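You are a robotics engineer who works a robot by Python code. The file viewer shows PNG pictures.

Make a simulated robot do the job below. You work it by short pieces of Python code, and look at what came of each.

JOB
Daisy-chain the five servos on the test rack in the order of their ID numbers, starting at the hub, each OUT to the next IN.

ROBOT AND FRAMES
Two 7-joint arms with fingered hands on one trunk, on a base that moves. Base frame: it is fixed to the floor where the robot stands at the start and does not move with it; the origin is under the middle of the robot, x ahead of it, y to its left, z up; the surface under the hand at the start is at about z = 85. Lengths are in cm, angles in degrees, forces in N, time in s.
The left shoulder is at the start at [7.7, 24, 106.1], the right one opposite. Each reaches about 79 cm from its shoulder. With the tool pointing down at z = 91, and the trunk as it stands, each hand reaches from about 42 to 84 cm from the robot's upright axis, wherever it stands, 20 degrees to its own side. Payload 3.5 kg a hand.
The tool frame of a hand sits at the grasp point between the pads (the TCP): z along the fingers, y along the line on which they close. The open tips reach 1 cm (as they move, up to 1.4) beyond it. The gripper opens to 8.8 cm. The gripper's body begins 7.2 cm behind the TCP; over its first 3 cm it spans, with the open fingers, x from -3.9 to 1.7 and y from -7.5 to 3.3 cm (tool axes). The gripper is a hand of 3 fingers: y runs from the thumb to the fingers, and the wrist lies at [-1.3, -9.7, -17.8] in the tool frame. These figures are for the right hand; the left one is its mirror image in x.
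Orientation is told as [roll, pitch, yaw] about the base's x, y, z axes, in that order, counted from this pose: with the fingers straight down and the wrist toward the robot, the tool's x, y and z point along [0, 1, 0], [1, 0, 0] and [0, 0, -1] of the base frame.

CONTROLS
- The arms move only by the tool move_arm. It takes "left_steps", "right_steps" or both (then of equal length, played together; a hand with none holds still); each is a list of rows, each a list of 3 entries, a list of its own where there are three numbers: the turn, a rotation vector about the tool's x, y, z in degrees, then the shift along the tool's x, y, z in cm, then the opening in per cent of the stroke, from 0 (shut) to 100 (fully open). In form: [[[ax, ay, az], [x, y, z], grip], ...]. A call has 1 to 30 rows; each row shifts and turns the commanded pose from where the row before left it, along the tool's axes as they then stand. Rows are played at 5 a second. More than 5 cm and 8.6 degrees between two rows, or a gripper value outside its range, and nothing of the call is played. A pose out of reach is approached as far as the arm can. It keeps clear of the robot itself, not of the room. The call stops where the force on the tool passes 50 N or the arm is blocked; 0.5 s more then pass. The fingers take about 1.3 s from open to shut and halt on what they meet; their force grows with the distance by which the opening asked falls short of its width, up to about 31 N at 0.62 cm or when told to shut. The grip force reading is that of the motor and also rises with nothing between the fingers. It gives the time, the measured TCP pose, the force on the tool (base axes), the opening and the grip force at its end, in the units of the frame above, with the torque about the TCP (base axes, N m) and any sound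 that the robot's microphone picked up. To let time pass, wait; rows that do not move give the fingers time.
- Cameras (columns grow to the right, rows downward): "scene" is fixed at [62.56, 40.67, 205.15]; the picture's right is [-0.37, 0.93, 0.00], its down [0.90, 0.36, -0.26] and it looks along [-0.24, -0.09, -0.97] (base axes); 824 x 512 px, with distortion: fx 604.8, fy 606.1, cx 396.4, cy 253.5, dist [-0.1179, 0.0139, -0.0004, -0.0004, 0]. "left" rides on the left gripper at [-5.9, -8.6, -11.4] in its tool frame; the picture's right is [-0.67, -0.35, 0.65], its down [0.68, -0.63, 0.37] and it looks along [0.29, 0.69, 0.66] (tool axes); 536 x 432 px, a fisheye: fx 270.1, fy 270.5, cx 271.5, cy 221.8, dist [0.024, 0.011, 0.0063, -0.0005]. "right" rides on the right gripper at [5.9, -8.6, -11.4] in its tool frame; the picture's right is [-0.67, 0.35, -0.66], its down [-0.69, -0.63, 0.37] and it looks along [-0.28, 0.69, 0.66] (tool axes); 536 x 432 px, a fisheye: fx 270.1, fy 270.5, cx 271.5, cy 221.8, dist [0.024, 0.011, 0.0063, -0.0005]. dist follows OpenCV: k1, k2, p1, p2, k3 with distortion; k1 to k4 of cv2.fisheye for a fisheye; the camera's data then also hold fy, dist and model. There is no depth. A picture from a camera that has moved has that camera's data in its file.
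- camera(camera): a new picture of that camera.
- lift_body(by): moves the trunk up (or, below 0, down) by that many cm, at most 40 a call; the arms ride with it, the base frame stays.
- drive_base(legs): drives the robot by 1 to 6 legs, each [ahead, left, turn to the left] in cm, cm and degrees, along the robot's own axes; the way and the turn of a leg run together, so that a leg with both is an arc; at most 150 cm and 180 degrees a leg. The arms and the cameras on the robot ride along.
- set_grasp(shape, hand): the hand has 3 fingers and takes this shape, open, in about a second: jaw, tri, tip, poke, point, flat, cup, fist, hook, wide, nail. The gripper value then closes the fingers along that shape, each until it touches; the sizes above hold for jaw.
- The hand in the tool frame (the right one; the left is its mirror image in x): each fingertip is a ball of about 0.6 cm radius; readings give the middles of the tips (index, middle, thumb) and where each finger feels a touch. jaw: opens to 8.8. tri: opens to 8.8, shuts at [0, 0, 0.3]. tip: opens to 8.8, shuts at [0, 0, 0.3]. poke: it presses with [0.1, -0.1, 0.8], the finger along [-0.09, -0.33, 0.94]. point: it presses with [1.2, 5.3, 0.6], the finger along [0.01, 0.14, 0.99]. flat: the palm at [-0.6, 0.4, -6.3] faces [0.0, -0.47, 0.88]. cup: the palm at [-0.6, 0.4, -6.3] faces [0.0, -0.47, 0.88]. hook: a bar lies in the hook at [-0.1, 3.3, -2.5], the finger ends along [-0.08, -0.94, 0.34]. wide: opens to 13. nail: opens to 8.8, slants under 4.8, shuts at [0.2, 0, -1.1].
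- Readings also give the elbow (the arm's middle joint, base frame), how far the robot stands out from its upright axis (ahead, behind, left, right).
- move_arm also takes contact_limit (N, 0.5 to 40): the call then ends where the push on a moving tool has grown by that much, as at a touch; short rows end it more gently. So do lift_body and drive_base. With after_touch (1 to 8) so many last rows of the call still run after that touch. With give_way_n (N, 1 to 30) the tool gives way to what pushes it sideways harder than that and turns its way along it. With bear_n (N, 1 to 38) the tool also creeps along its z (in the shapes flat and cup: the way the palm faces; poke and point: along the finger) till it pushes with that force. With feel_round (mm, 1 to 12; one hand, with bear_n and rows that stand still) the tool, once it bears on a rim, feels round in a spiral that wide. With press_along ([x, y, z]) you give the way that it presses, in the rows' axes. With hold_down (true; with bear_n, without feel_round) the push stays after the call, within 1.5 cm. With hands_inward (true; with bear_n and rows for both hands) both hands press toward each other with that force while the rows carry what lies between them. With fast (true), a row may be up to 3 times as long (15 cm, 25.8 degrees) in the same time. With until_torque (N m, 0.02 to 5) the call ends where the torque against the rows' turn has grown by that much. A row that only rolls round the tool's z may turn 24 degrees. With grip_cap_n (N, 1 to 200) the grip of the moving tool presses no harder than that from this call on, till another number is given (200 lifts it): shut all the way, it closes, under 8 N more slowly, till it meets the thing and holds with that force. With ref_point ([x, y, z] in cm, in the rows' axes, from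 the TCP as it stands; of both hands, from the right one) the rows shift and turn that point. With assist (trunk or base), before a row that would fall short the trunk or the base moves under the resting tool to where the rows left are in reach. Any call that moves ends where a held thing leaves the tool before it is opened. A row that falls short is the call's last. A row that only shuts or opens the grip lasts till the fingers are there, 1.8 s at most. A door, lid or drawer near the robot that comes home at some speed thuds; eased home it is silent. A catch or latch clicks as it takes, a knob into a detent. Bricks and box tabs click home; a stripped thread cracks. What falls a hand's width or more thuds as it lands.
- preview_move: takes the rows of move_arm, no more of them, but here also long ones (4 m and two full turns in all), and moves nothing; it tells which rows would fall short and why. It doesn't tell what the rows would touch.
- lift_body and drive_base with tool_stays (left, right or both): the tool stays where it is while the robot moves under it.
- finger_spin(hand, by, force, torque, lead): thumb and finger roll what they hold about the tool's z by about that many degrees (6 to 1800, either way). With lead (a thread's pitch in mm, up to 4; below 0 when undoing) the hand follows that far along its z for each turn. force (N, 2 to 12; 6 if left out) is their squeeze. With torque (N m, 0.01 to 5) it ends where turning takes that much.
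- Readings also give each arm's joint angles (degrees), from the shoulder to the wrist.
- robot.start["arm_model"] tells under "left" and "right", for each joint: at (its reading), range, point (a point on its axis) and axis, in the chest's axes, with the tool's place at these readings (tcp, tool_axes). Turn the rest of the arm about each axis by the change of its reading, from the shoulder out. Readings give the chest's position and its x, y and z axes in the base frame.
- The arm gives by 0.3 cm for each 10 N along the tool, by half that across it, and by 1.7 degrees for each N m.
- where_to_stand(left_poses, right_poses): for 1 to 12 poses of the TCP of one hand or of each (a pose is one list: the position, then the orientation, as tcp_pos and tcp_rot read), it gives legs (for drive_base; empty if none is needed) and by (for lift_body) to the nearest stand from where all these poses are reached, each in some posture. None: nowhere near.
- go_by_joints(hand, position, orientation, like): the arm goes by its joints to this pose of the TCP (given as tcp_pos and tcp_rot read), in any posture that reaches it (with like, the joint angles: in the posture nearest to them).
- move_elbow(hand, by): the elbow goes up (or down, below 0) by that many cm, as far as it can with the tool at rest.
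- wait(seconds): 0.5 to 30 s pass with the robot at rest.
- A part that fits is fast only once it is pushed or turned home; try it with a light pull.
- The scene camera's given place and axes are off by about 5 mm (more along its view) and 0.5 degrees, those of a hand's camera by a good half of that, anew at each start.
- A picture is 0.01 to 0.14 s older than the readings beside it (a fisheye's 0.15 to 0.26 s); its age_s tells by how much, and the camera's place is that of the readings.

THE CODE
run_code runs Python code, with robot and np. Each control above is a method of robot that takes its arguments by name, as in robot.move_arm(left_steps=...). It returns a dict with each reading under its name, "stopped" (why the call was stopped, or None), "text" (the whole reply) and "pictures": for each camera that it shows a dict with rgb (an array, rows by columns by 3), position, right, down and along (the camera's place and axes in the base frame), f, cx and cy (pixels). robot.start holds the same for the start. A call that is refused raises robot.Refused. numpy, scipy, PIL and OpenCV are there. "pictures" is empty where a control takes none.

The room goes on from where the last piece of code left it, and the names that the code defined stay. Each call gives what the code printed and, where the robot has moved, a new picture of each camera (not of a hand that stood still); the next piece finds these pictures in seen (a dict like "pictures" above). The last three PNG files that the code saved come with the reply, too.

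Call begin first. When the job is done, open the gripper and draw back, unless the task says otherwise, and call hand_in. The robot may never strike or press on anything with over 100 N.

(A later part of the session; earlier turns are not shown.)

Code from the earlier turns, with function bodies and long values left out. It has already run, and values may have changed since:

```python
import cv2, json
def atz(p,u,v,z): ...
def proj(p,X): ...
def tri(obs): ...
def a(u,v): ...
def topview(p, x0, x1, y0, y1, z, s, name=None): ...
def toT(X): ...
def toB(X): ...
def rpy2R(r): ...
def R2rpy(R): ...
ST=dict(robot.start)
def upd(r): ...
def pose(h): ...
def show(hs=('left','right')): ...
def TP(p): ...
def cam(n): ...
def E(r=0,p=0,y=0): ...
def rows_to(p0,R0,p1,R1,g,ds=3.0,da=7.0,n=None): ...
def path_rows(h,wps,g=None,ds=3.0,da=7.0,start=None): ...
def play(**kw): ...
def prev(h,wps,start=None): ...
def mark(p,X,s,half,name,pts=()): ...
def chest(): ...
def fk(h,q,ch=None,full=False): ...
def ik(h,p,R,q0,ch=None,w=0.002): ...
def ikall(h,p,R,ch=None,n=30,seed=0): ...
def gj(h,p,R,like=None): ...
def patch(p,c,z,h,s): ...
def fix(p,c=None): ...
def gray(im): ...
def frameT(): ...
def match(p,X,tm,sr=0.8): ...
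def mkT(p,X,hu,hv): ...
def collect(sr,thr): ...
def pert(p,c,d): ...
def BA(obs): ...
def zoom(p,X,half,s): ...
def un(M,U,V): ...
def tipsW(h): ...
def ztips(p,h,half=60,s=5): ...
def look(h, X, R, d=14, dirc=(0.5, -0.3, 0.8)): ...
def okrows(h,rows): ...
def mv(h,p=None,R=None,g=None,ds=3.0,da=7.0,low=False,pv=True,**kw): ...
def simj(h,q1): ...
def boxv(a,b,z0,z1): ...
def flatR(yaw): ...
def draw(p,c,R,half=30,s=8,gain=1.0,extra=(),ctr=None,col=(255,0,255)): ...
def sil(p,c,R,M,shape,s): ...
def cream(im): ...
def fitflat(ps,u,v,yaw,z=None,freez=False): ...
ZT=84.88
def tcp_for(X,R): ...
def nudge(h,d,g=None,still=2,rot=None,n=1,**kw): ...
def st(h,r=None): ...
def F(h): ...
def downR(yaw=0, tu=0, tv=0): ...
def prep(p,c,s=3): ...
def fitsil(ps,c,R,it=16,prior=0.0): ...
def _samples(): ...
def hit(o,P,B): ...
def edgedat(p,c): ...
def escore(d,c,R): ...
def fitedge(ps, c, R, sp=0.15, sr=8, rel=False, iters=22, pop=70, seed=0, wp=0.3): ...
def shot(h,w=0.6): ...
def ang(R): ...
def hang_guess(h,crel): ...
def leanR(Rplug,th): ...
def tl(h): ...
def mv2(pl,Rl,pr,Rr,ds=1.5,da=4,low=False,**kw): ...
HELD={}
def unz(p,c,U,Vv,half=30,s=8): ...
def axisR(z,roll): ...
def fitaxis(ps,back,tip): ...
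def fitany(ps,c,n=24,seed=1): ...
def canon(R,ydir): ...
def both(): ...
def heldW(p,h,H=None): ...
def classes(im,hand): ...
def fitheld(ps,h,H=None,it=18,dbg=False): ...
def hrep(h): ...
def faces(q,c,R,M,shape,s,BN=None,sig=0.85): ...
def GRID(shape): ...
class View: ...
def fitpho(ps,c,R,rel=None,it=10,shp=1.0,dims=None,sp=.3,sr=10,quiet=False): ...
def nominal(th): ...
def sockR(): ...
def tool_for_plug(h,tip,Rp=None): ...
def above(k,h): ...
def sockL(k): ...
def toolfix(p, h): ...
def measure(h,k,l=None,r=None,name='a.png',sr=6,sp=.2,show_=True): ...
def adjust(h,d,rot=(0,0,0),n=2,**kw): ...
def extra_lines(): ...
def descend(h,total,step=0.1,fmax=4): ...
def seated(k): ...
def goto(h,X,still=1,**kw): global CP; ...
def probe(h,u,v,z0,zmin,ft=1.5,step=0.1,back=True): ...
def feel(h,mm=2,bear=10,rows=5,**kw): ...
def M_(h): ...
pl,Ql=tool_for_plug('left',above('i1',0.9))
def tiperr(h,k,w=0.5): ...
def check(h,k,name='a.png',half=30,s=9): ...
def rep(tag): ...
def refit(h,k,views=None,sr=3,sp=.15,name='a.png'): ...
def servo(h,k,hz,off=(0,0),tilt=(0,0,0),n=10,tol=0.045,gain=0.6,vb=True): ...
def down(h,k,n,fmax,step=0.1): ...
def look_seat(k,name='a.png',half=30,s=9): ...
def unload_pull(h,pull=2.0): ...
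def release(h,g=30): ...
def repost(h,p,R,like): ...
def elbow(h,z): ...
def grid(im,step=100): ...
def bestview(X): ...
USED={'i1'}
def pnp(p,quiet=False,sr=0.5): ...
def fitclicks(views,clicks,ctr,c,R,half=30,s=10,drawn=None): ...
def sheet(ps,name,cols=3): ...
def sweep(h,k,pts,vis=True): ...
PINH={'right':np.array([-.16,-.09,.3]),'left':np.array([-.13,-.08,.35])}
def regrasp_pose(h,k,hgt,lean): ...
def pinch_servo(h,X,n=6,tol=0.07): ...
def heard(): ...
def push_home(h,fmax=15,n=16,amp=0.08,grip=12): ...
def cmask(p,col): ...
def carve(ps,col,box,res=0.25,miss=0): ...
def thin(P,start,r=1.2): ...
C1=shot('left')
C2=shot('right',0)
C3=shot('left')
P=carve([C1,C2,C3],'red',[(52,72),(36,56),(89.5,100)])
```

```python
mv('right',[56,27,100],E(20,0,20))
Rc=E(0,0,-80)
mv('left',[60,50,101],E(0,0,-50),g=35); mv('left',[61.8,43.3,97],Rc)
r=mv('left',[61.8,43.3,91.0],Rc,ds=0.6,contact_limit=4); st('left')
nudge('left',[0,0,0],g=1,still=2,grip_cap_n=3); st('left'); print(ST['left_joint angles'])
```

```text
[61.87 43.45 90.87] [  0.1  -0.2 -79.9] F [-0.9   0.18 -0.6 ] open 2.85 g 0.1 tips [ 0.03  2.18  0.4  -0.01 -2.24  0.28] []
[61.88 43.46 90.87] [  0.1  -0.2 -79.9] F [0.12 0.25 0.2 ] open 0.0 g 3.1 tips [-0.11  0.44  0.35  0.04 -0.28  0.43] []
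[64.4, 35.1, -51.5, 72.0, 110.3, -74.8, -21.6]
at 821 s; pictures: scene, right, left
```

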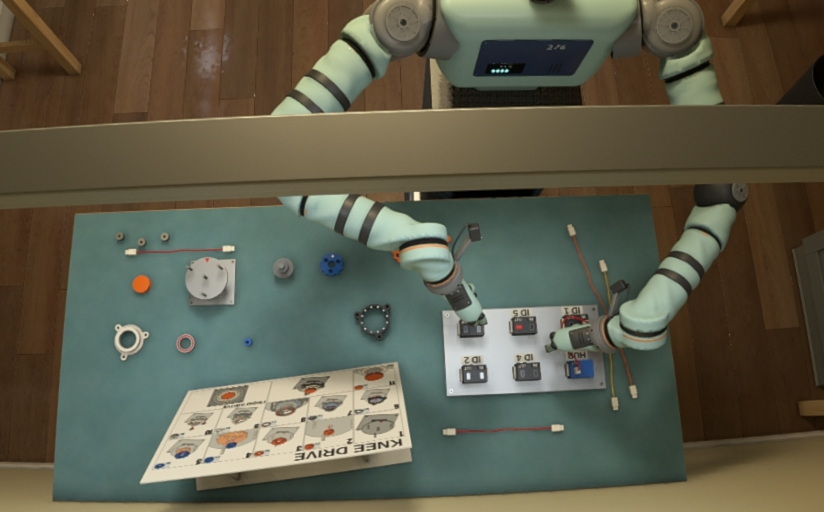

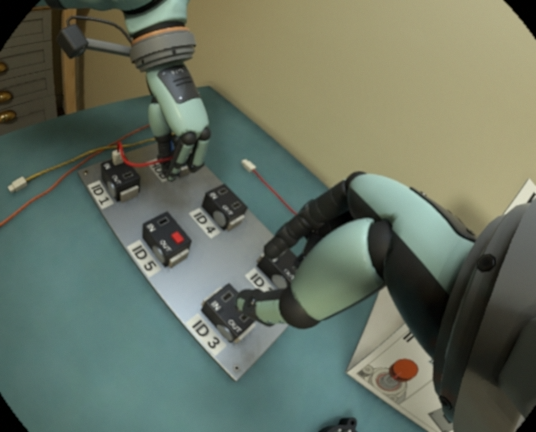

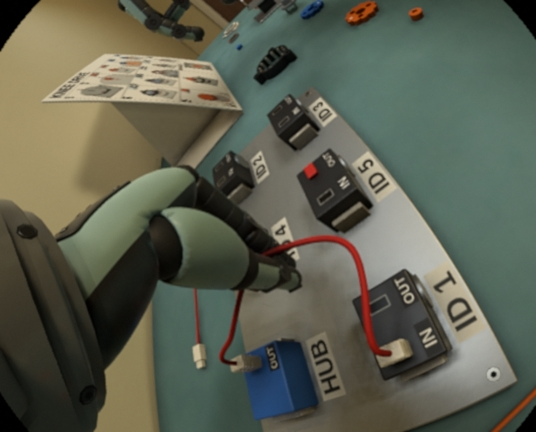

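```python
for X in ([62.0,44.3,92.8],[62.4,46,94.2],[63,48.5,94.8],[63.5,51.5,94],[64,53.5,92.5],[64.2,54.3,90.5]):
    r=mv('left',X,Rc,ds=0.5,contact_limit=3,chk=False); print(pose('left')[0],F('left'))
    if r['stopped']: break
```

```text
[62.   44.17 92.86] [ 0.27 -0.88  0.7 ]
[62.28 45.95 94.27] [-0.29 -0.42 -0.9 ]
[63.03 48.57 94.87] [ 0.02 -0.45 -0.4 ]
[63.55 51.57 93.9 ] [-0.26 -0.1   0.1 ]
[64.1  53.35 92.41] [ 0.72 -0.86 -0.4 ]
[64.11 54.34 90.68] [-0.42  0.29  0.7 ]
at 832 s; pictures: scene, left
```

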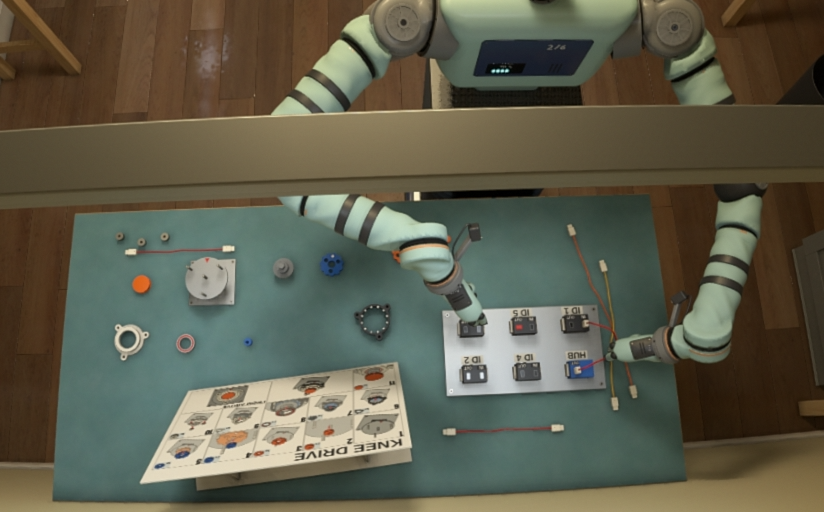

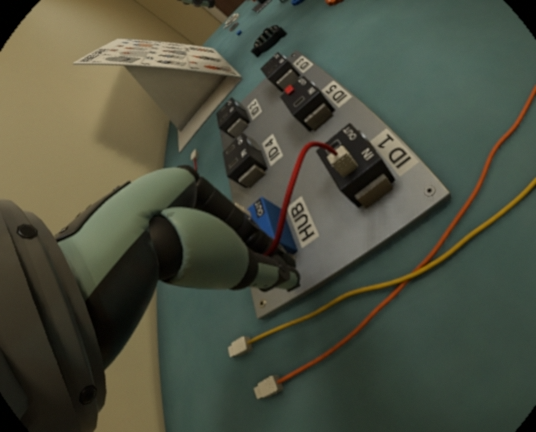

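```python
r=mv('left',[64.2,55.3,88.6],Rc,ds=0.5,contact_limit=2.5,chk=False); print(pose('left')[0],F('left'))
upd(robot.wait(seconds=2))
nudge('left',[0,0,0],g=45,still=2)
mv('left',[64.2,55.3,99],Rc,ds=0.8,contact_limit=3)
mv('left',[66,62,99],E(0,0,-40)); C1=shot('left',2)
```

```text
[64.19 55.2  88.51] [ 0.29 -2.09  0.2 ]
STOP stopped in row 12 (left hand): the force on the tool changed by as much as was asked; the commanded pose now lies on the row's line, as far along as the tool got
clock: 841.6
left_tcp_pos: [36.73, 76.5, 96.11]
left_tcp_rot: [0.2, 0.1, -56.5]
left_force: [1.2, -1.6, -1.0]
left_moment: [0.04, 0.05, 0.0]
left_opening: 4.04
left_gripper_force: 0.0
left_shape: tip
left_fingertips: [[0.05, 2.52, 0.4], [0.75, -0.25, -4.05], [-0.02, -2.67, 0.21]]
left_joint angles: [64.6, 46.2, -44.0, 67.5, 124.4, -88.1, -29.6]
left_elbow: [3.51, 84.47, 112.01]
right_tcp_pos: [40.
Traceback (most recent call last):
  File "code109", line 5, in <module>
    mv('left',[64.2,55.3,99],Rc,ds=0.8,contact_limit=3)
    ~~^^^^^^^^^^^^^^^^^^^^^^^^^^^^^^^^^^^^^^^^^^^^^^^^^
  File "code28", line 11, in mv
    return _mv(h,p,R,g,ds,da,**kw)
  File "code8", line 12, in mv
    print(r['text'][:400]); raise RuntimeError(f'short {h} {q} vs {p} ang {ea:.1f} J {ST[h+"_joint angles"]}')
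                            ^^^^^^^^^^^^^^^^^^^^^^^^^^^^^^^^^^^^^^^^^^^^^^^^^^^^^^^^^^^^^^^^^^^^^^^^^^^^^^^^^^
RuntimeError: short left [64.28 55.4  96.11] vs [64.2 55.3 99. ] ang 0.2 J [64.6, 46.2, -44.0, 67.5, 124.4, -88.1, -29.6]
at 842 s; pictures: scene, left
```

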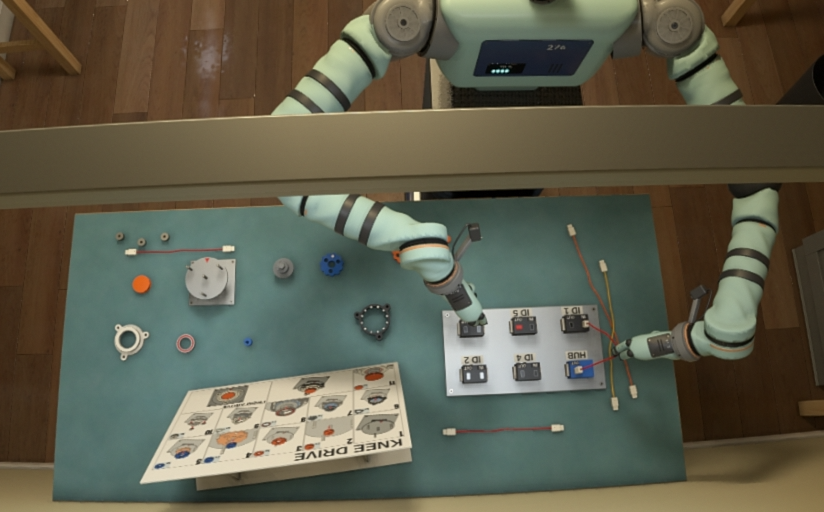

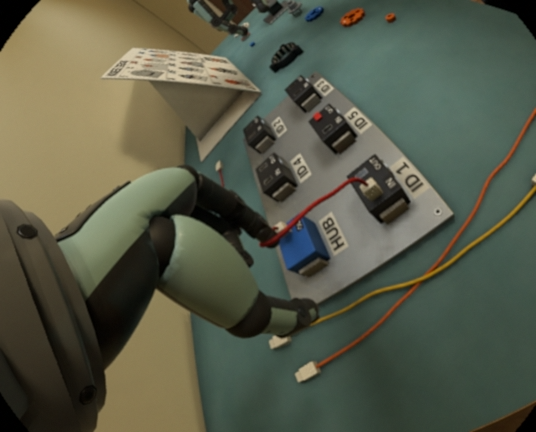

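```python
mv('left',[64.2,52.8,95.3],Rc,ds=0.5,contact_limit=3,chk=False); print(pose('left')[0],F('left'))
upd(robot.wait(seconds=1))
mv('left',[64.2,52.3,99],Rc,ds=0.5,contact_limit=2.5,chk=False); print(pose('left')[0],F('left'))
```

```text
[64.   52.75 95.39] [0.02 0.54 0.2 ]
[64.29 52.35 99.16] [ 0.33 -0.25 -0.3 ]
at 846 s; pictures: scene, left
```

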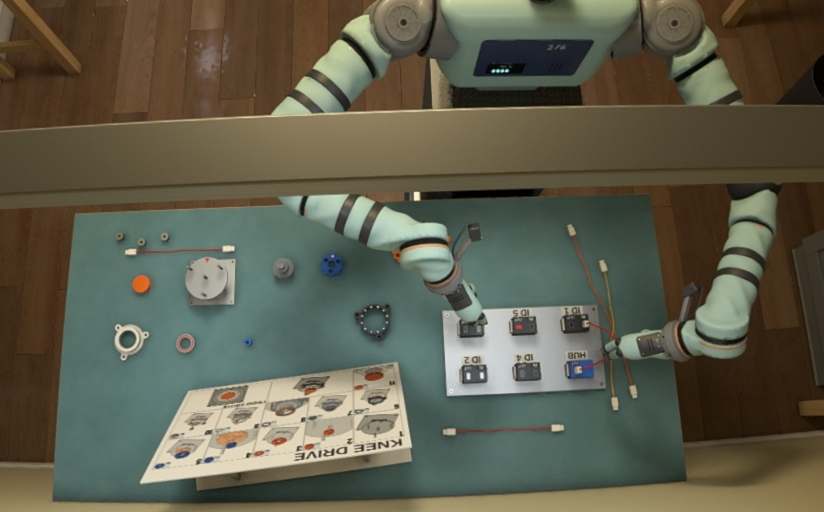

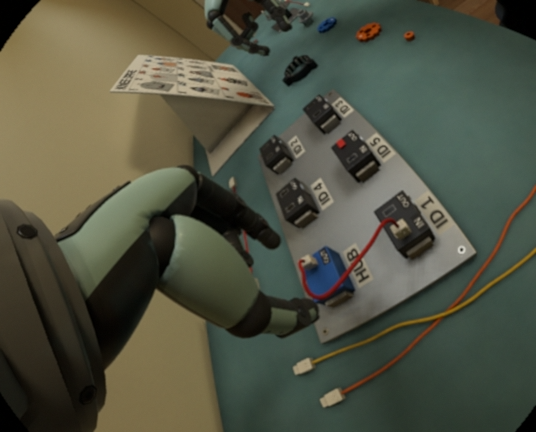

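```python
import inspect
print(show())
ps=cam('scene')
from PIL import Image
Image.fromarray(ps['rgb']).resize((1648,1024),Image.LANCZOS).save('scene.png')
```

```text
left [64.29 52.35 99.16] [  0.2  -0.1 -80. ] F [ 0.33 -0.25 -0.3 ] open 3.91 g 0.1 J [68.6, 44.8, -45.0, 69.1, 124.3, -89.0, -23.9]
right [ 56.05  27.   100.02] [19.7  0.2 20. ] F [-0.01  0.22  0.5 ] open 2.93 g 0.0 J [69.9, 62.6, -62.9, 112.6, 83.5, -59.3, 72.7]
stopped None base [ 6.38 36.66] 23.7 clock 846.4
None
at 846 s; pictures: scene.png
```

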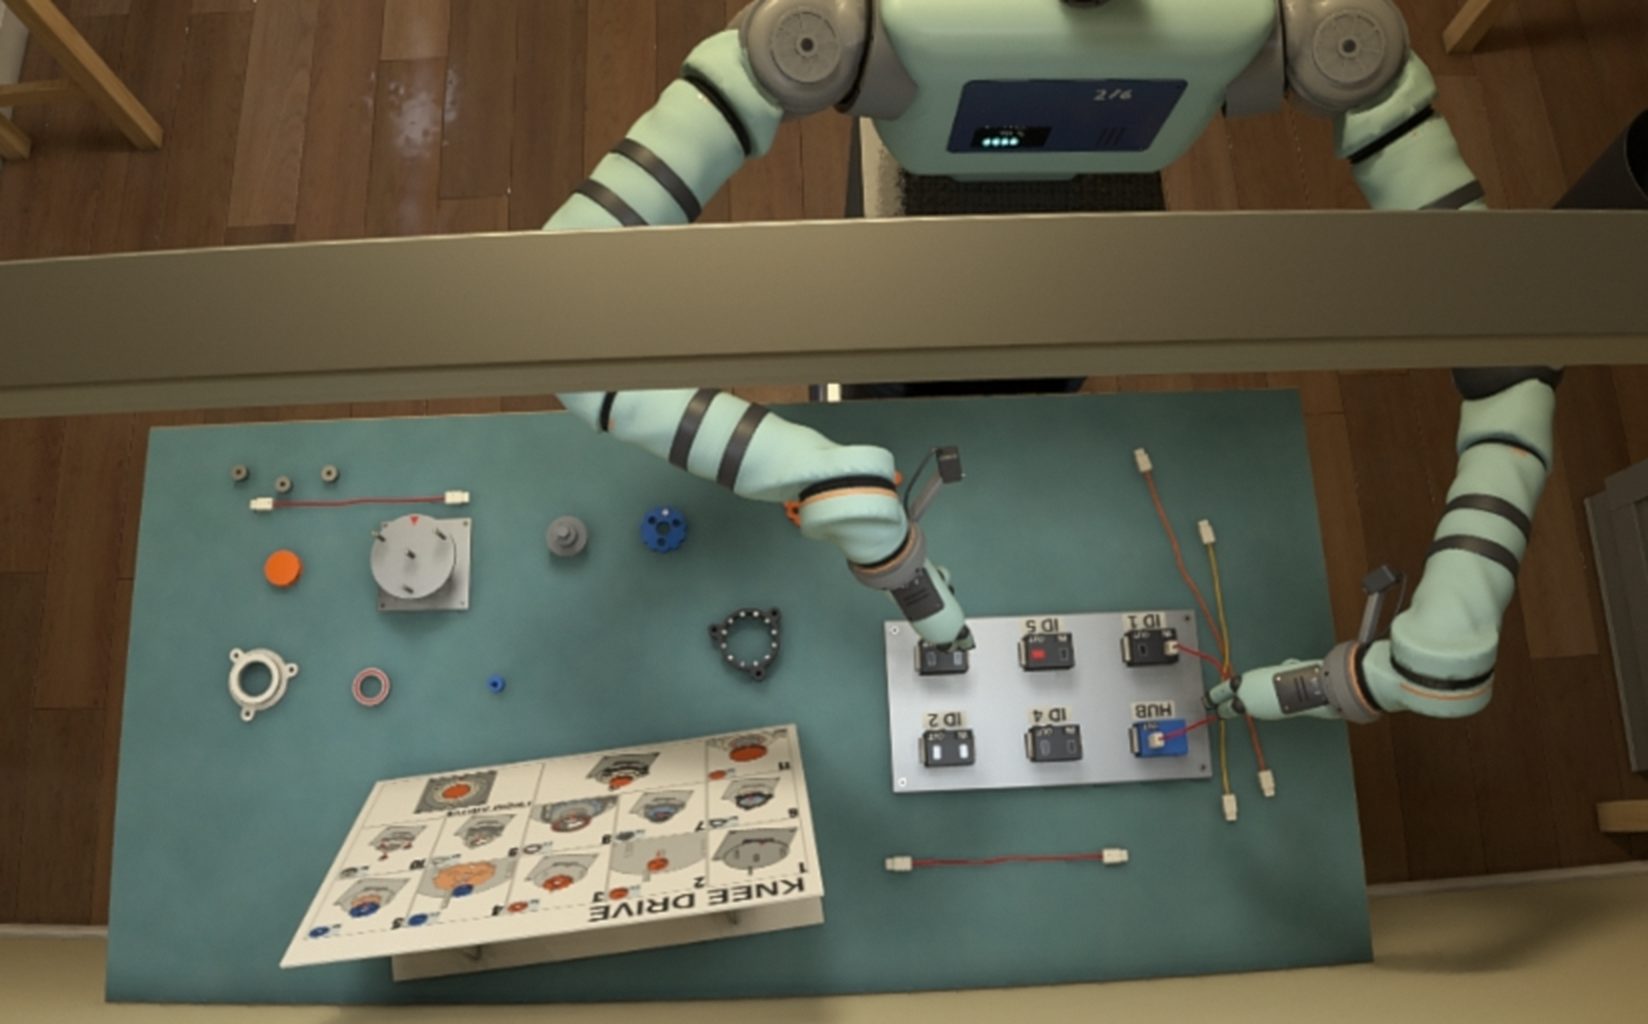

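```python
nudge('left',[0,0,0],g=30,still=1,grip_cap_n=6)
mv('left',[73.5,55.5,99],E(0,0,-88)); mv('left',[73.5,55.5,93],E(0,0,-88),low=True); st('left')
pl=shot('left'); ps=cam('scene'); pr=shot('right',0)
Image.fromarray(pl['rgb']).resize((1340,1080),Image.LANCZOS).save('a.png')
print(show())
```

```text
Traceback (most recent call last):
  File "code113", line 2, in <module>
    mv('left',[73.5,55.5,99],E(0,0,-88)); mv('left',[73.5,55.5,93],E(0,0,-88),low=True); st('left')
    ~~^^^^^^^^^^^^^^^^^^^^^^^^^^^^^^^^^^
  File "code28", line 10, in mv
    if not ok: raise RuntimeError('preview: '+t)
               ^^^^^^^^^^^^^^^^^^^^^^^^^^^^^^^^^
RuntimeError: preview: left hand would fall short: row 3, 4 (row 3: the arm is stretched; short by 0.8 cm and 1.0 degrees; the last pose is in reach with the trunk moved by -10.0 cm; with assist the robot looks for a place from which the rows are in reach)
at 848 s; pictures: scene, left
```

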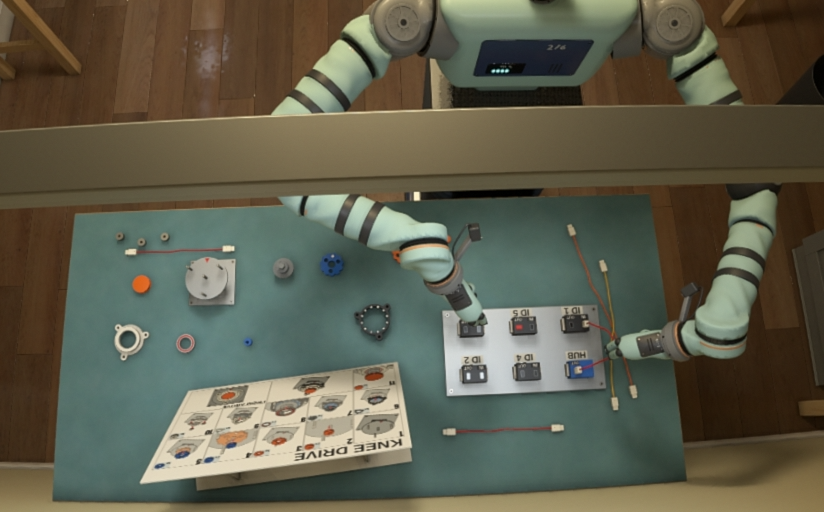

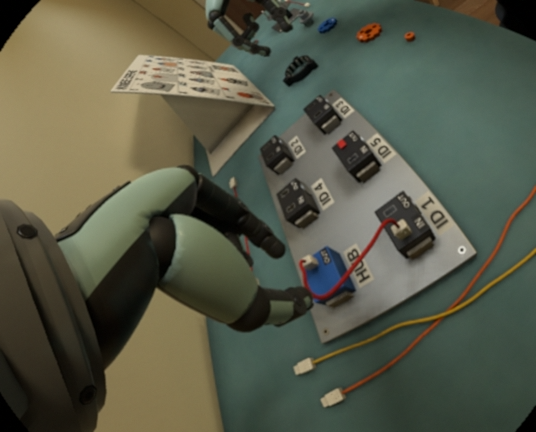

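```python
for lean in (20,25,30,45):
  for tgt in ([73.8,55.1,86],[70,64,86]):
    print(lean,tgt,okrows('left',path_rows('left',[(np.array([70,56,99.]),E(lean,0,-88)),(np.array(tgt,float),E(lean,0,-88))],None,3,7)))
ps=cam('scene'); pl=shot('left',0); pr=shot('right',0)
for nm,u,v,y in (('yfar',73.8,55.1,0),('ofar',71.7,59.1,20)):
    print(nm,fitflat([pnp(pl,True)],u,v,y))
```

```text
20 [73.8, 55.1, 86] (True, 'every row is in reach')
20 [70, 64, 86] (True, 'every row is in reach')
25 [73.8, 55.1, 86] (True, 'every row is in reach')
25 [70, 64, 86] (True, 'every row is in reach')
30 [73.8, 55.1, 86] (True, 'every row is in reach')
30 [70, 64, 86] (True, 'every row is in reach')
45 [73.8, 55.1, 86] (True, 'every row is in reach')
45 [70, 64, 86] (True, 'every row is in reach')
yfar (array([73.75, 55.19, 85.28]), np.float64(5.4413171406600425))
ofar (array([71.55, 59.26, 85.28]), np.float64(10.928152215995762))
at 848 s; pictures: scene
```

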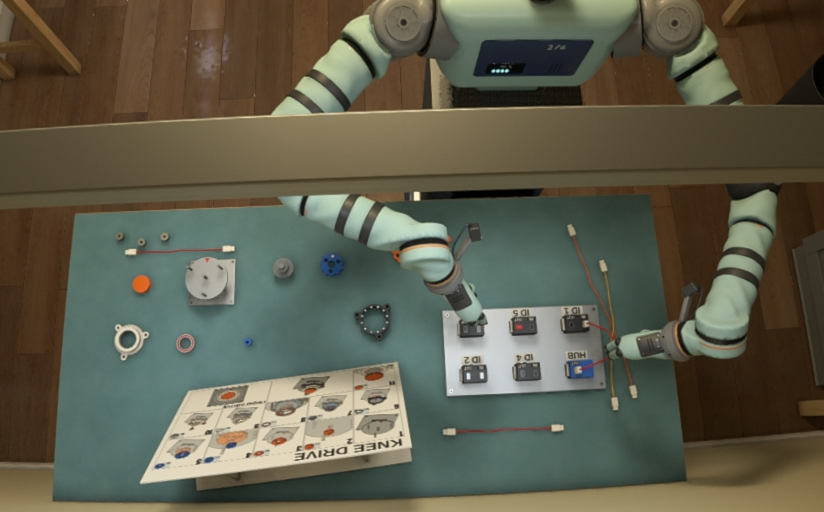

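```python
Ry=E(20,0,-85)
mv('left',[72,56,99],Ry); mv('left',[73.7,55.2,90],Ry,low=True); st('left')
pl=pnp(shot('left'))
cy,yy=fitflat([pl],73.75,55.2,5); co,yo=fitflat([pl],71.55,59.26,11); print(cy,yy,co,yo)
sheet([draw(pl,cy,flatR(yy),half=40,s=7,gain=1.3),draw(pl,co,flatR(yo),half=40,s=7,gain=1.3)],'a.png',2)
print(toolfix(pl,'left')[0],pose('left')[0])
```

```text
[73.65 55.18 90.07] [ 20.2  -0.1 -85. ] F [-0.3  -0.19 -0.1 ] open 2.54 g 0.0 tips [-0.1   1.83  0.31  0.   -2.05  0.34] []
pnp left ['LH', 'L4', 'Toh', 'Ti2', 'Ti4', 'To4'] [ 0.01  0.16 -0.02 -0.04 -0.    0.01] rms 0.05
[73.74 55.14 85.28] 2.865649804608294 [71.57 59.23 85.28] 8.400263294266676
[73.66 55.33 90.05] [73.65 55.18 90.07]
at 851 s; pictures: scene, left, a.png
```

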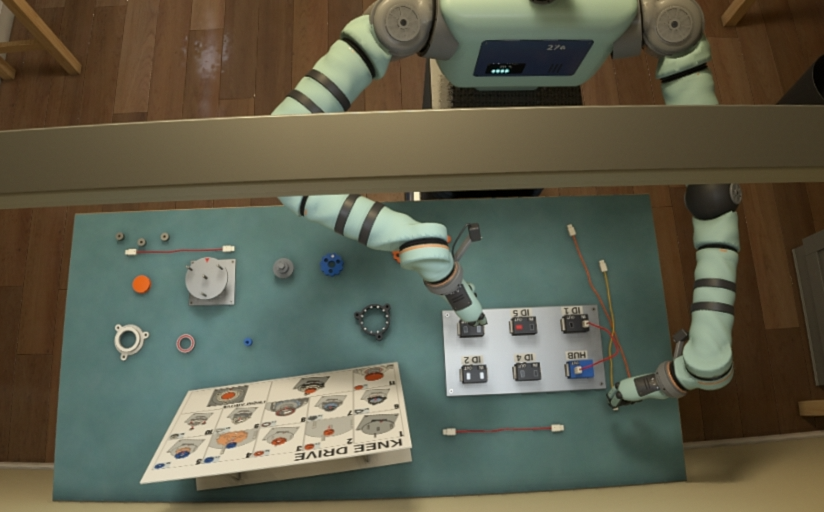

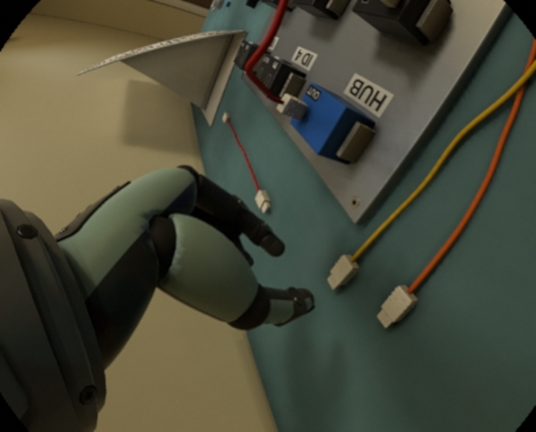

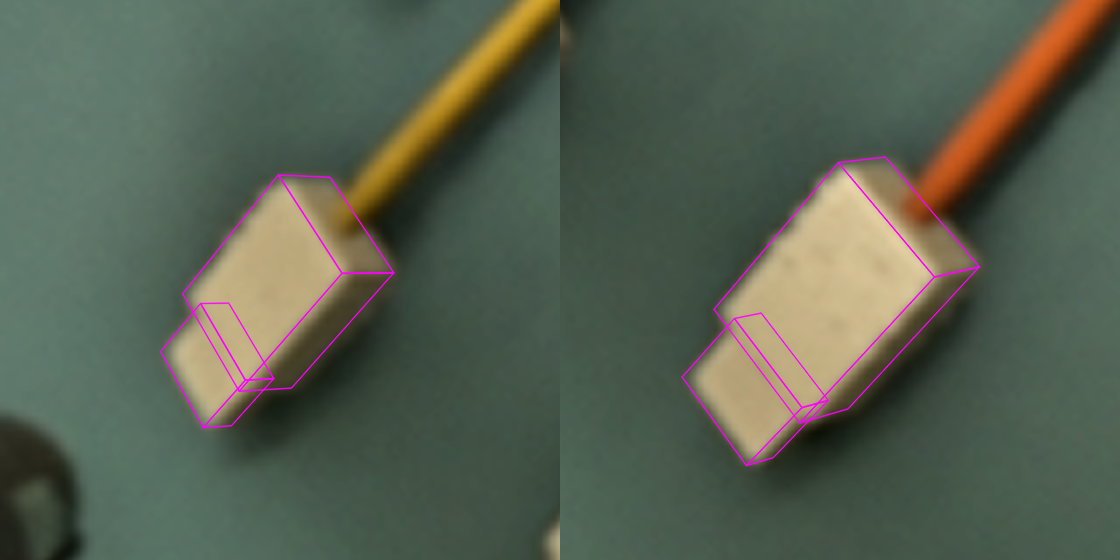

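```python
def pickflat(h,c,yaw,R,back=0.15,cap=6,off=np.zeros(3),lift=2.0):
    d=np.array([np.cos(np.radians(yaw)),np.sin(np.radians(yaw)),0])
    X=np.array(c,float)-back*d; X[2]=ZT+0.7
    t=X-R@PINH[h]-off
    mv(h,t+[0,0,1.0],R,ds=1,low=True); nudge(h,[0,0,0],still=2); e=t+[0,0,1.0]-pose(h)[0]; print('pos err',e)
    if abs(e[:2]).max()>0.06: nudge(h,[e[0],e[1],0],still=2)
    r=nudge(h,[0,0,-1.6],n=16,still=0,contact_limit=2.5); st(h)
    nudge(h,[0,0,0],g=0,still=4,grip_cap_n=cap); st(h)
    nudge(h,[0,0,lift],n=4,still=2); st(h)
Ry=E(20,0,yy-90)
pickflat('left',cy,yy,Ry,off=toolfix(pl,'left')[0]-pose('left')[0])
pl=shot('left'); Image.fromarray(pl['rgb']).resize((1072,864),Image.LANCZOS).save('a.png')
```

```text
pos err [-0.04 -0.08  0.09]
STOP stopped in row 11 (left hand): the force on the tool changed by as much as was asked; the commanded pose now lies on the row's line, as far along as the tool got
[73.9  54.85 86.08] [ 20.    0.1 -87. ] F [-0.26 -0.1   1.4 ] open 2.54 g 0.1 tips [-0.1   1.83  0.31  0.   -2.05  0.34] ['left_touch: [-, -, [-0.23, -2.3, 1.0]]']
[73.67 54.69 86.1 ] [ 20.  -0. -87.] F [ 0.02 -0.6   1.51] open 0.52 g 3.2 tips [-0.07  0.92  0.48  0.03 -1.17  0.26] ['left_touch: [[-0.1, 0.68, 0.6], -, [-0.1, -0.7, 0.31]]']
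[73.58 54.76 88.07] [ 20.  -0. -87.] F [-0.1   0.08  0.47] open 0.34 g 3.1 tips [-0.03  0.93  0.43  0.03 -1.17  0.26] ['left_touch: [[-0.01, 0.52, 0.38], -, [-0.1, -0.72, 0.39]]']
at 861 s; pictures: scene, left, a.png
```

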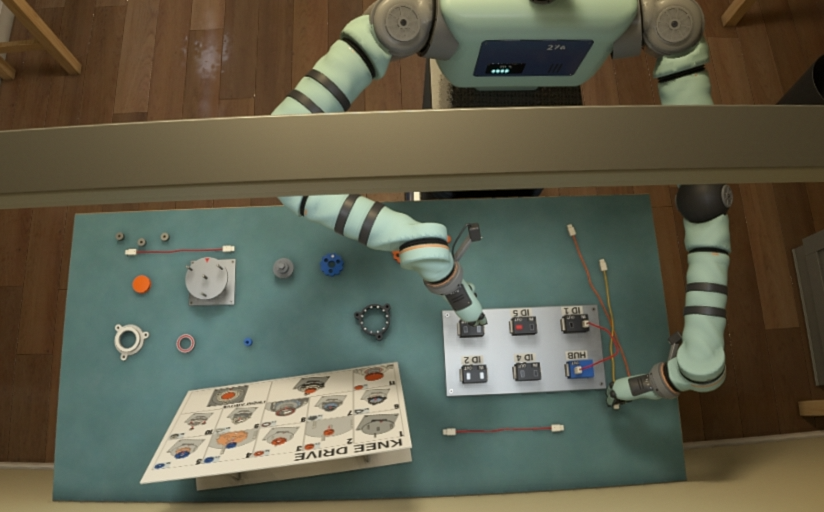

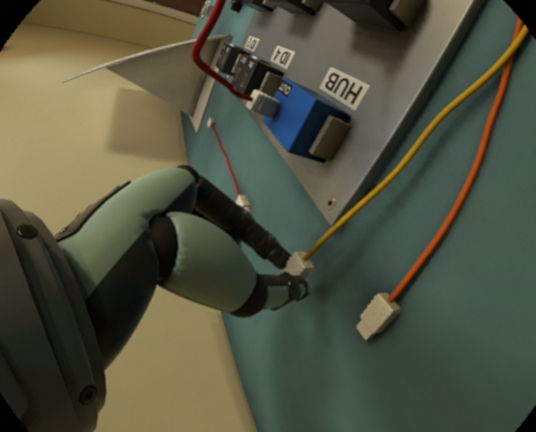

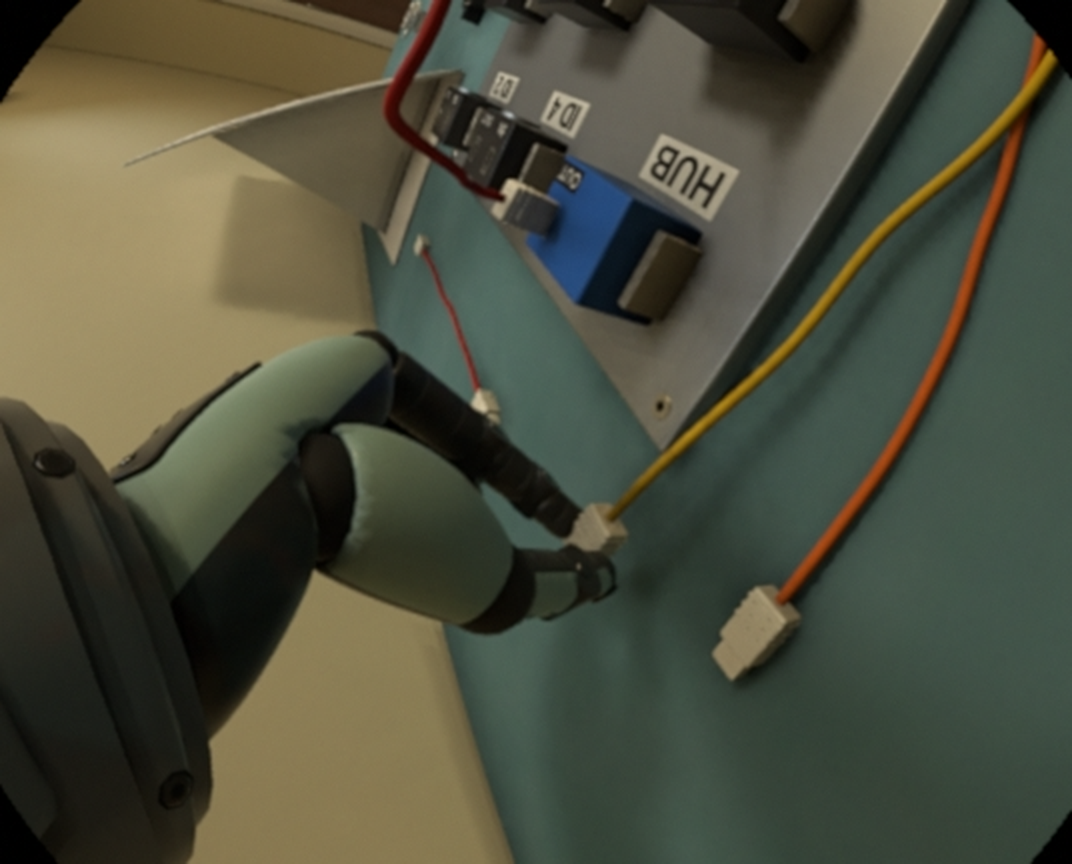

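```python
mv('left',[72.3,55.5,92],E(20,0,-85),ds=1,low=True)
mv('left',[70.8,64.2,91],E(20,0,-72),ds=1,da=3,low=True); st('left')
pl=shot('left'); Image.fromarray(pl['rgb']).resize((1072,864),Image.LANCZOS).save('a.png')
```

```text
[70.52 64.42 90.97] [ 19.9   0.  -72.1] F [ 0.06 -1.12 -0.1 ] open 0.34 g 3.7 tips [-0.03  0.93  0.43  0.03 -1.17  0.26] ['left_touch: [[-0.05, 0.51, 0.42], -, [-0.12, -0.64, 0.4]]']
at 867 s; pictures: scene, left, a.png
```

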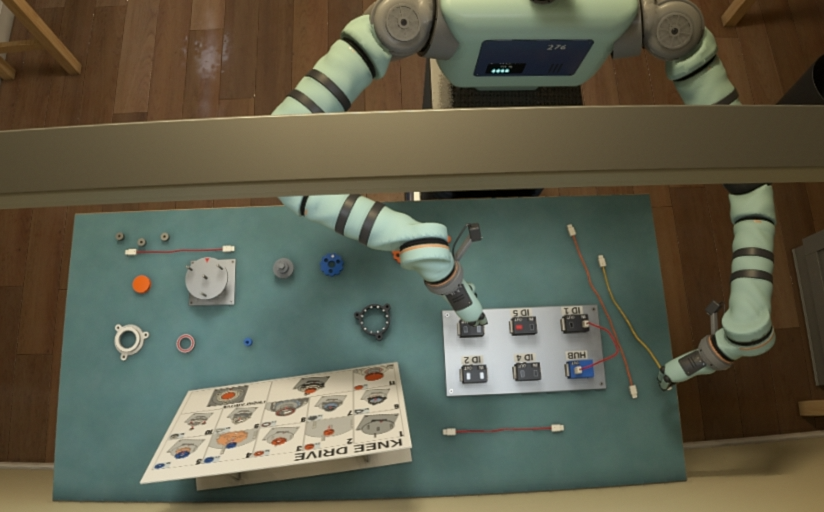

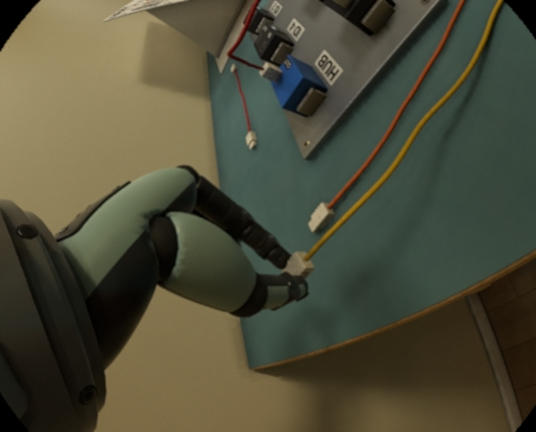

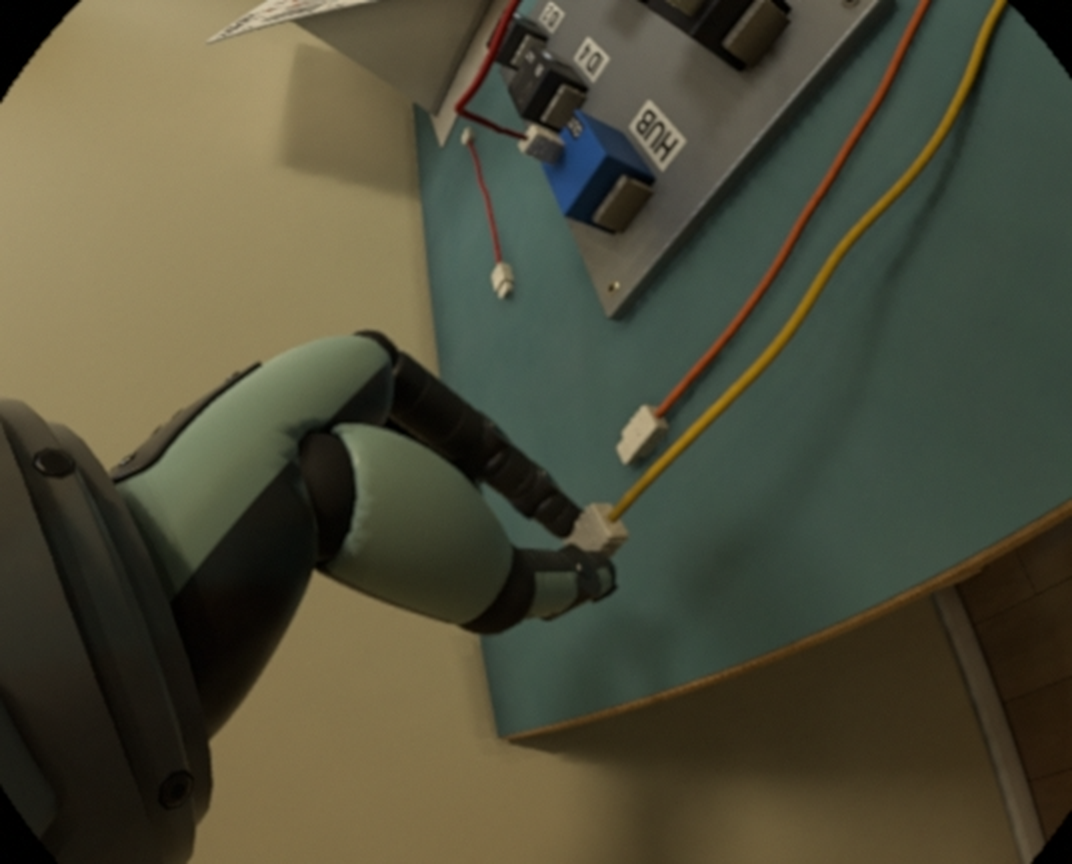

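```python
mv('left',[71.3,63.8,87.1],E(20,0,-76),ds=1,low=True)
nudge('left',[0,0,-1.6],n=16,still=0,contact_limit=1.5); st('left')
nudge('left',[0,0,0],g=28,still=3); nudge('left',[0,0,5],n=5); st('left')
v1=pnp(shot('left'))
mv('left',[72,62,96],E(25,0,-80)); v2=pnp(shot('left')); v3=pnp(shot('right',0)); v4=cam('scene')
P=carve([v2,v3,v4],'red',((56,70),(44,60),(89,100)))
print(len(P)); 
try:
    print(np.round(thin(P,above('i1',1.8)),1))
except Exception as e: print(e)
sheet([Image.fromarray(v['rgb']).resize((804,648)) for v in (v2,v3)],'a.png',2)
```

```text
STOP stopped in row 12 (left hand): the force on the tool changed by as much as was asked; the commanded pose now lies on the row's line, as far along as the tool got
[71.64 63.72 86.17] [ 20.1   0.2 -75.8] F [0.08 0.18 0.4 ] open 0.37 g 2.8 tips [-0.03  0.93  0.43  0.01 -1.12  0.27] ['left_touch: [[-0.03, 0.47, 0.41], -, [-0.1, -0.69, 0.32]]']
[71.43 63.64 91.22] [ 20.1   0.2 -75.8] F [-0.23 -0.27 -0.2 ] open 2.43 g 0.1 tips [ 0.08  1.91  0.23  0.05 -2.04  0.32] []
pnp left ['LH', 'L4', 'Toh', 'Ti4', 'To4'] [ 0.08  0.15 -0.07 -0.01 -0.03  0.03] rms 0.1
pnp left ['LH', 'Toh', 'Ti4', 'To4'] [ 0.06  0.05  0.09 -0.2  -0.02 -0.02] rms 0.07
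pnp right ['o1', 'i3', 'i4', 'o4', 'i5', 'L1', 'L3', 'L4', 'L5', 'Ti1', 'To1', 'Ti3', 'To3', 'Ti4', 'To4', 'Ti5', 'To5'] [-0.   -0.08  0.09 -0.05 -0.01  0.02] rms 0.1
267
[[58.7 50.  91.6]
 [59.1 49.9 92.7]
 [59.6 50.5 93.6]
 [60.1 51.3 94.2]
 [60.8 51.8 94.9]
 [61.8 52.5 95.1]
 [63.  52.9 95.1]
 [64.2 53.1 95.1]
 [65.  52.7 95.1]
 [65.5 51.8 94.6]
 [65.9 50.8 94. ]
 [66.2 50.1 93.5]]
Traceback (most recent call last):
  File "code118", line 11, in <module>
    sheet([Image.fromarray(v['rgb']).resize((804,648)) for v in (v2,v3)],'a.png',2)
    ~~~~~^^^^^^^^^^^^^^^^^^^^^^^^^^^^^^^^^^^^^^^^^^^^^^^^^^^^^^^^^^^^^^^^^^^^^^^^^^
  File "code94", line 4, in sheet
    w=(ps[0]['rgb'] if isinstance(ps[0],dict) else ps[0]).shape[1]
      ^^^^^^^^^^^^^^^^^^^^^^^^^^^^^^^^^^^^^^^^^^^^^^^^^^^^^^^^^
AttributeError: 'Image' object has no attribute 'shape'. Did you mean: 'save'?
at 877 s; pictures: scene, left
```

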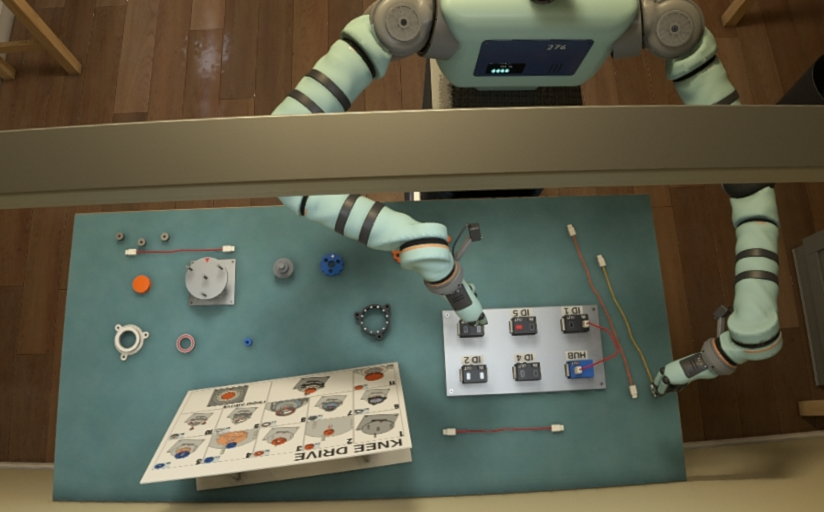

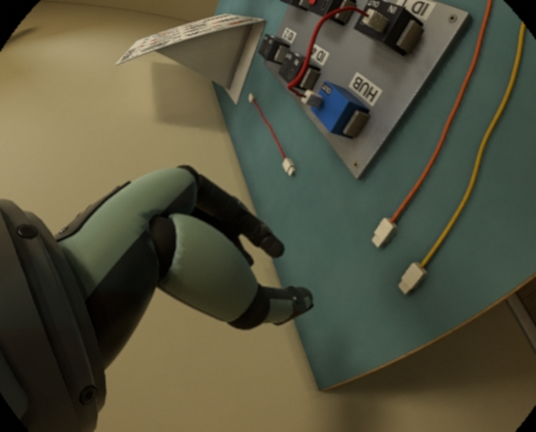

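```python
Ro=E(45,0,yo-90)
mv('left',[71.6,59.5,93],Ro,g=30,low=True); mv('left',[71.3,59.2,88.5],Ro,ds=1.5,low=True); st('left'); print(show())
pl=shot('left'); 
try:
    plp=pnp(pl)
except Exception as e: print(e); plp=pl
co2,yo2=fitflat([pl],71.57,59.23,8); print(co2,yo2, fitflat([plp],71.57,59.23,8))
sheet([draw(pl,co2,flatR(yo2),half=50,s=7,gain=1.3)],'a.png',1)
```

```text
[71.11 59.06 88.33] [ 45.    0.1 -81.6] F [-0.3  -0.19  0.5 ] open 2.49 g 0.0 tips [ 0.08  1.91  0.23  0.01 -1.98  0.29] []
left [71.11 59.06 88.33] [ 45.    0.1 -81.6] F [-0.3  -0.19  0.5 ] open 2.49 g 0.0 J [42.3, 40.4, -29.8, 75.6, 82.2, -46.4, -69.8]
right [ 56.05  27.02 100.02] [19.7  0.1 20. ] F [ 0.41 -0.07 -0.2 ] open 2.93 g 0.1 J [69.9, 62.5, -62.9, 112.5, 83.5, -59.3, 72.6]
stopped None base [ 6.38 36.66] 23.7 clock 878.8
None
pnp left ['LH', 'L4'] [-0.06  0.04 -0.03 -0.05 -0.   -0.13] rms 0.09
[71.72 58.97 85.28] 8.080088496757414 (array([71.6 , 59.04, 85.28]), np.float64(7.575450345795446))
at 879 s; pictures: scene, left, a.png
```

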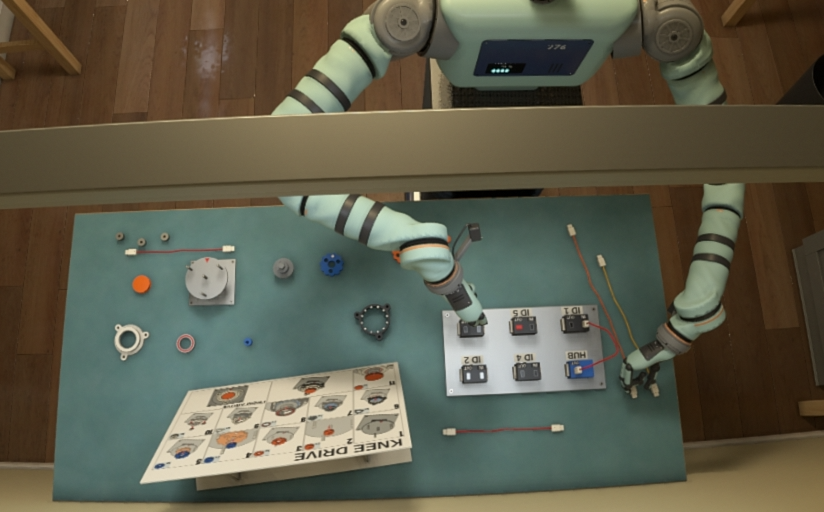

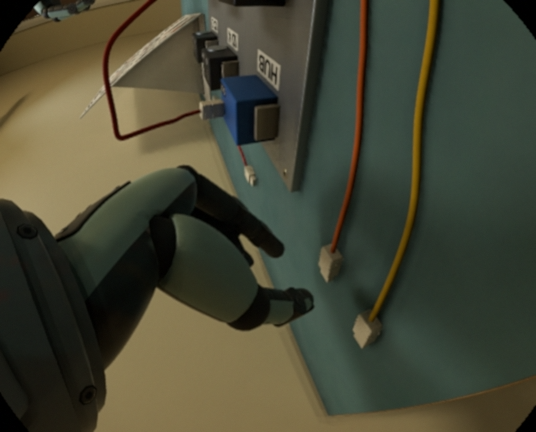

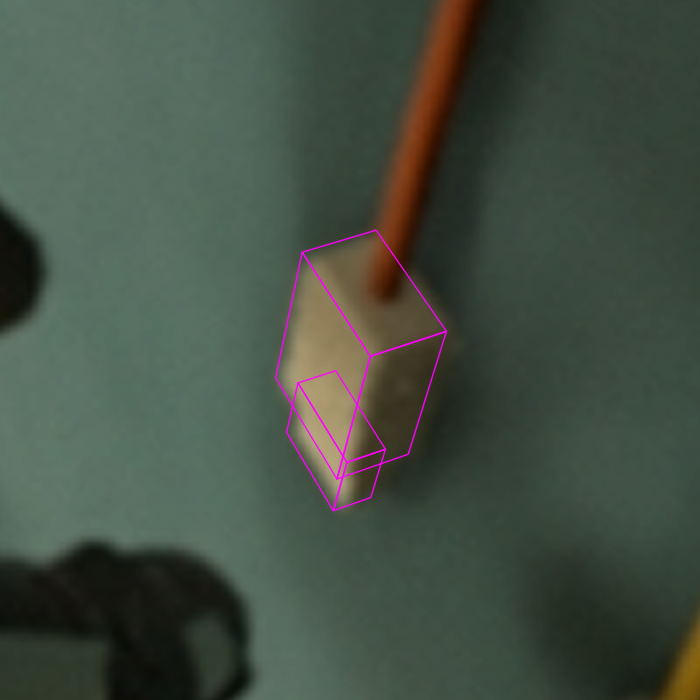

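```python
pickflat('left',[71.62,59.08,85.28],8,E(45,0,-82),back=0.25,cap=6.5)
pl=shot('left'); t,Q=pl['tools']['left']
c0=t+Q@np.array([0.03,-0.08,0.6]); c,R,err=fitsil([pl],c0,flatR(8)); print(err)
HELD['left']=(Q.T@(c-t),Q.T@R); hrep('left')
sheet([draw(pl,c,R,half=40,s=8,gain=1.5),draw(pl,c,None,half=40,s=8,gain=1.8)],'a.png',2)
```

```text
pos err [-0.12  0.05 -0.14]
STOP stopped in row 13 (left hand): the force on the tool changed by as much as was asked; the commanded pose now lies on the row's line, as far along as the tool got
[71.14 58.98 85.88] [ 44.9  -0.4 -82.1] F [0.3  0.19 0.9 ] open 2.6 g 0.1 tips [ 0.08  1.91  0.23  0.01 -1.98  0.29] ['left_touch: [[-0.32, 2.11, 1.07], -, [-0.3, -2.28, 1.01]]']
[71.14 58.93 85.91] [ 44.9  -0.5 -82.1] F [ 0.29 -0.38  1.94] open 0.59 g 6.4 tips [-0.16  0.9   0.49  0.   -1.05  0.15] ['left_touch: [[-0.09, 0.68, 0.63], -, [-0.07, -0.73, 0.31]]']
[71.25 59.2  87.84] [ 44.9  -0.3 -82.1] F [-0.25  0.5  -0.22] open 0.57 g 2.5 tips [-0.07  0.84  0.45 -0.01 -1.17  0.27] ['left_touch: [[-0.09, 0.47, 0.32], -, [-0.02, -0.69, 0.29]]']
11424.171875
left c [0.84 2.45 3.37] nose [0.54 0.65 0.54] wide [-0.62  0.74 -0.27] tip [1.69 3.47 4.22] tool rpy for plug down [-44.9   40.29  14.41]
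at 888 s; pictures: scene, left, a.png
```

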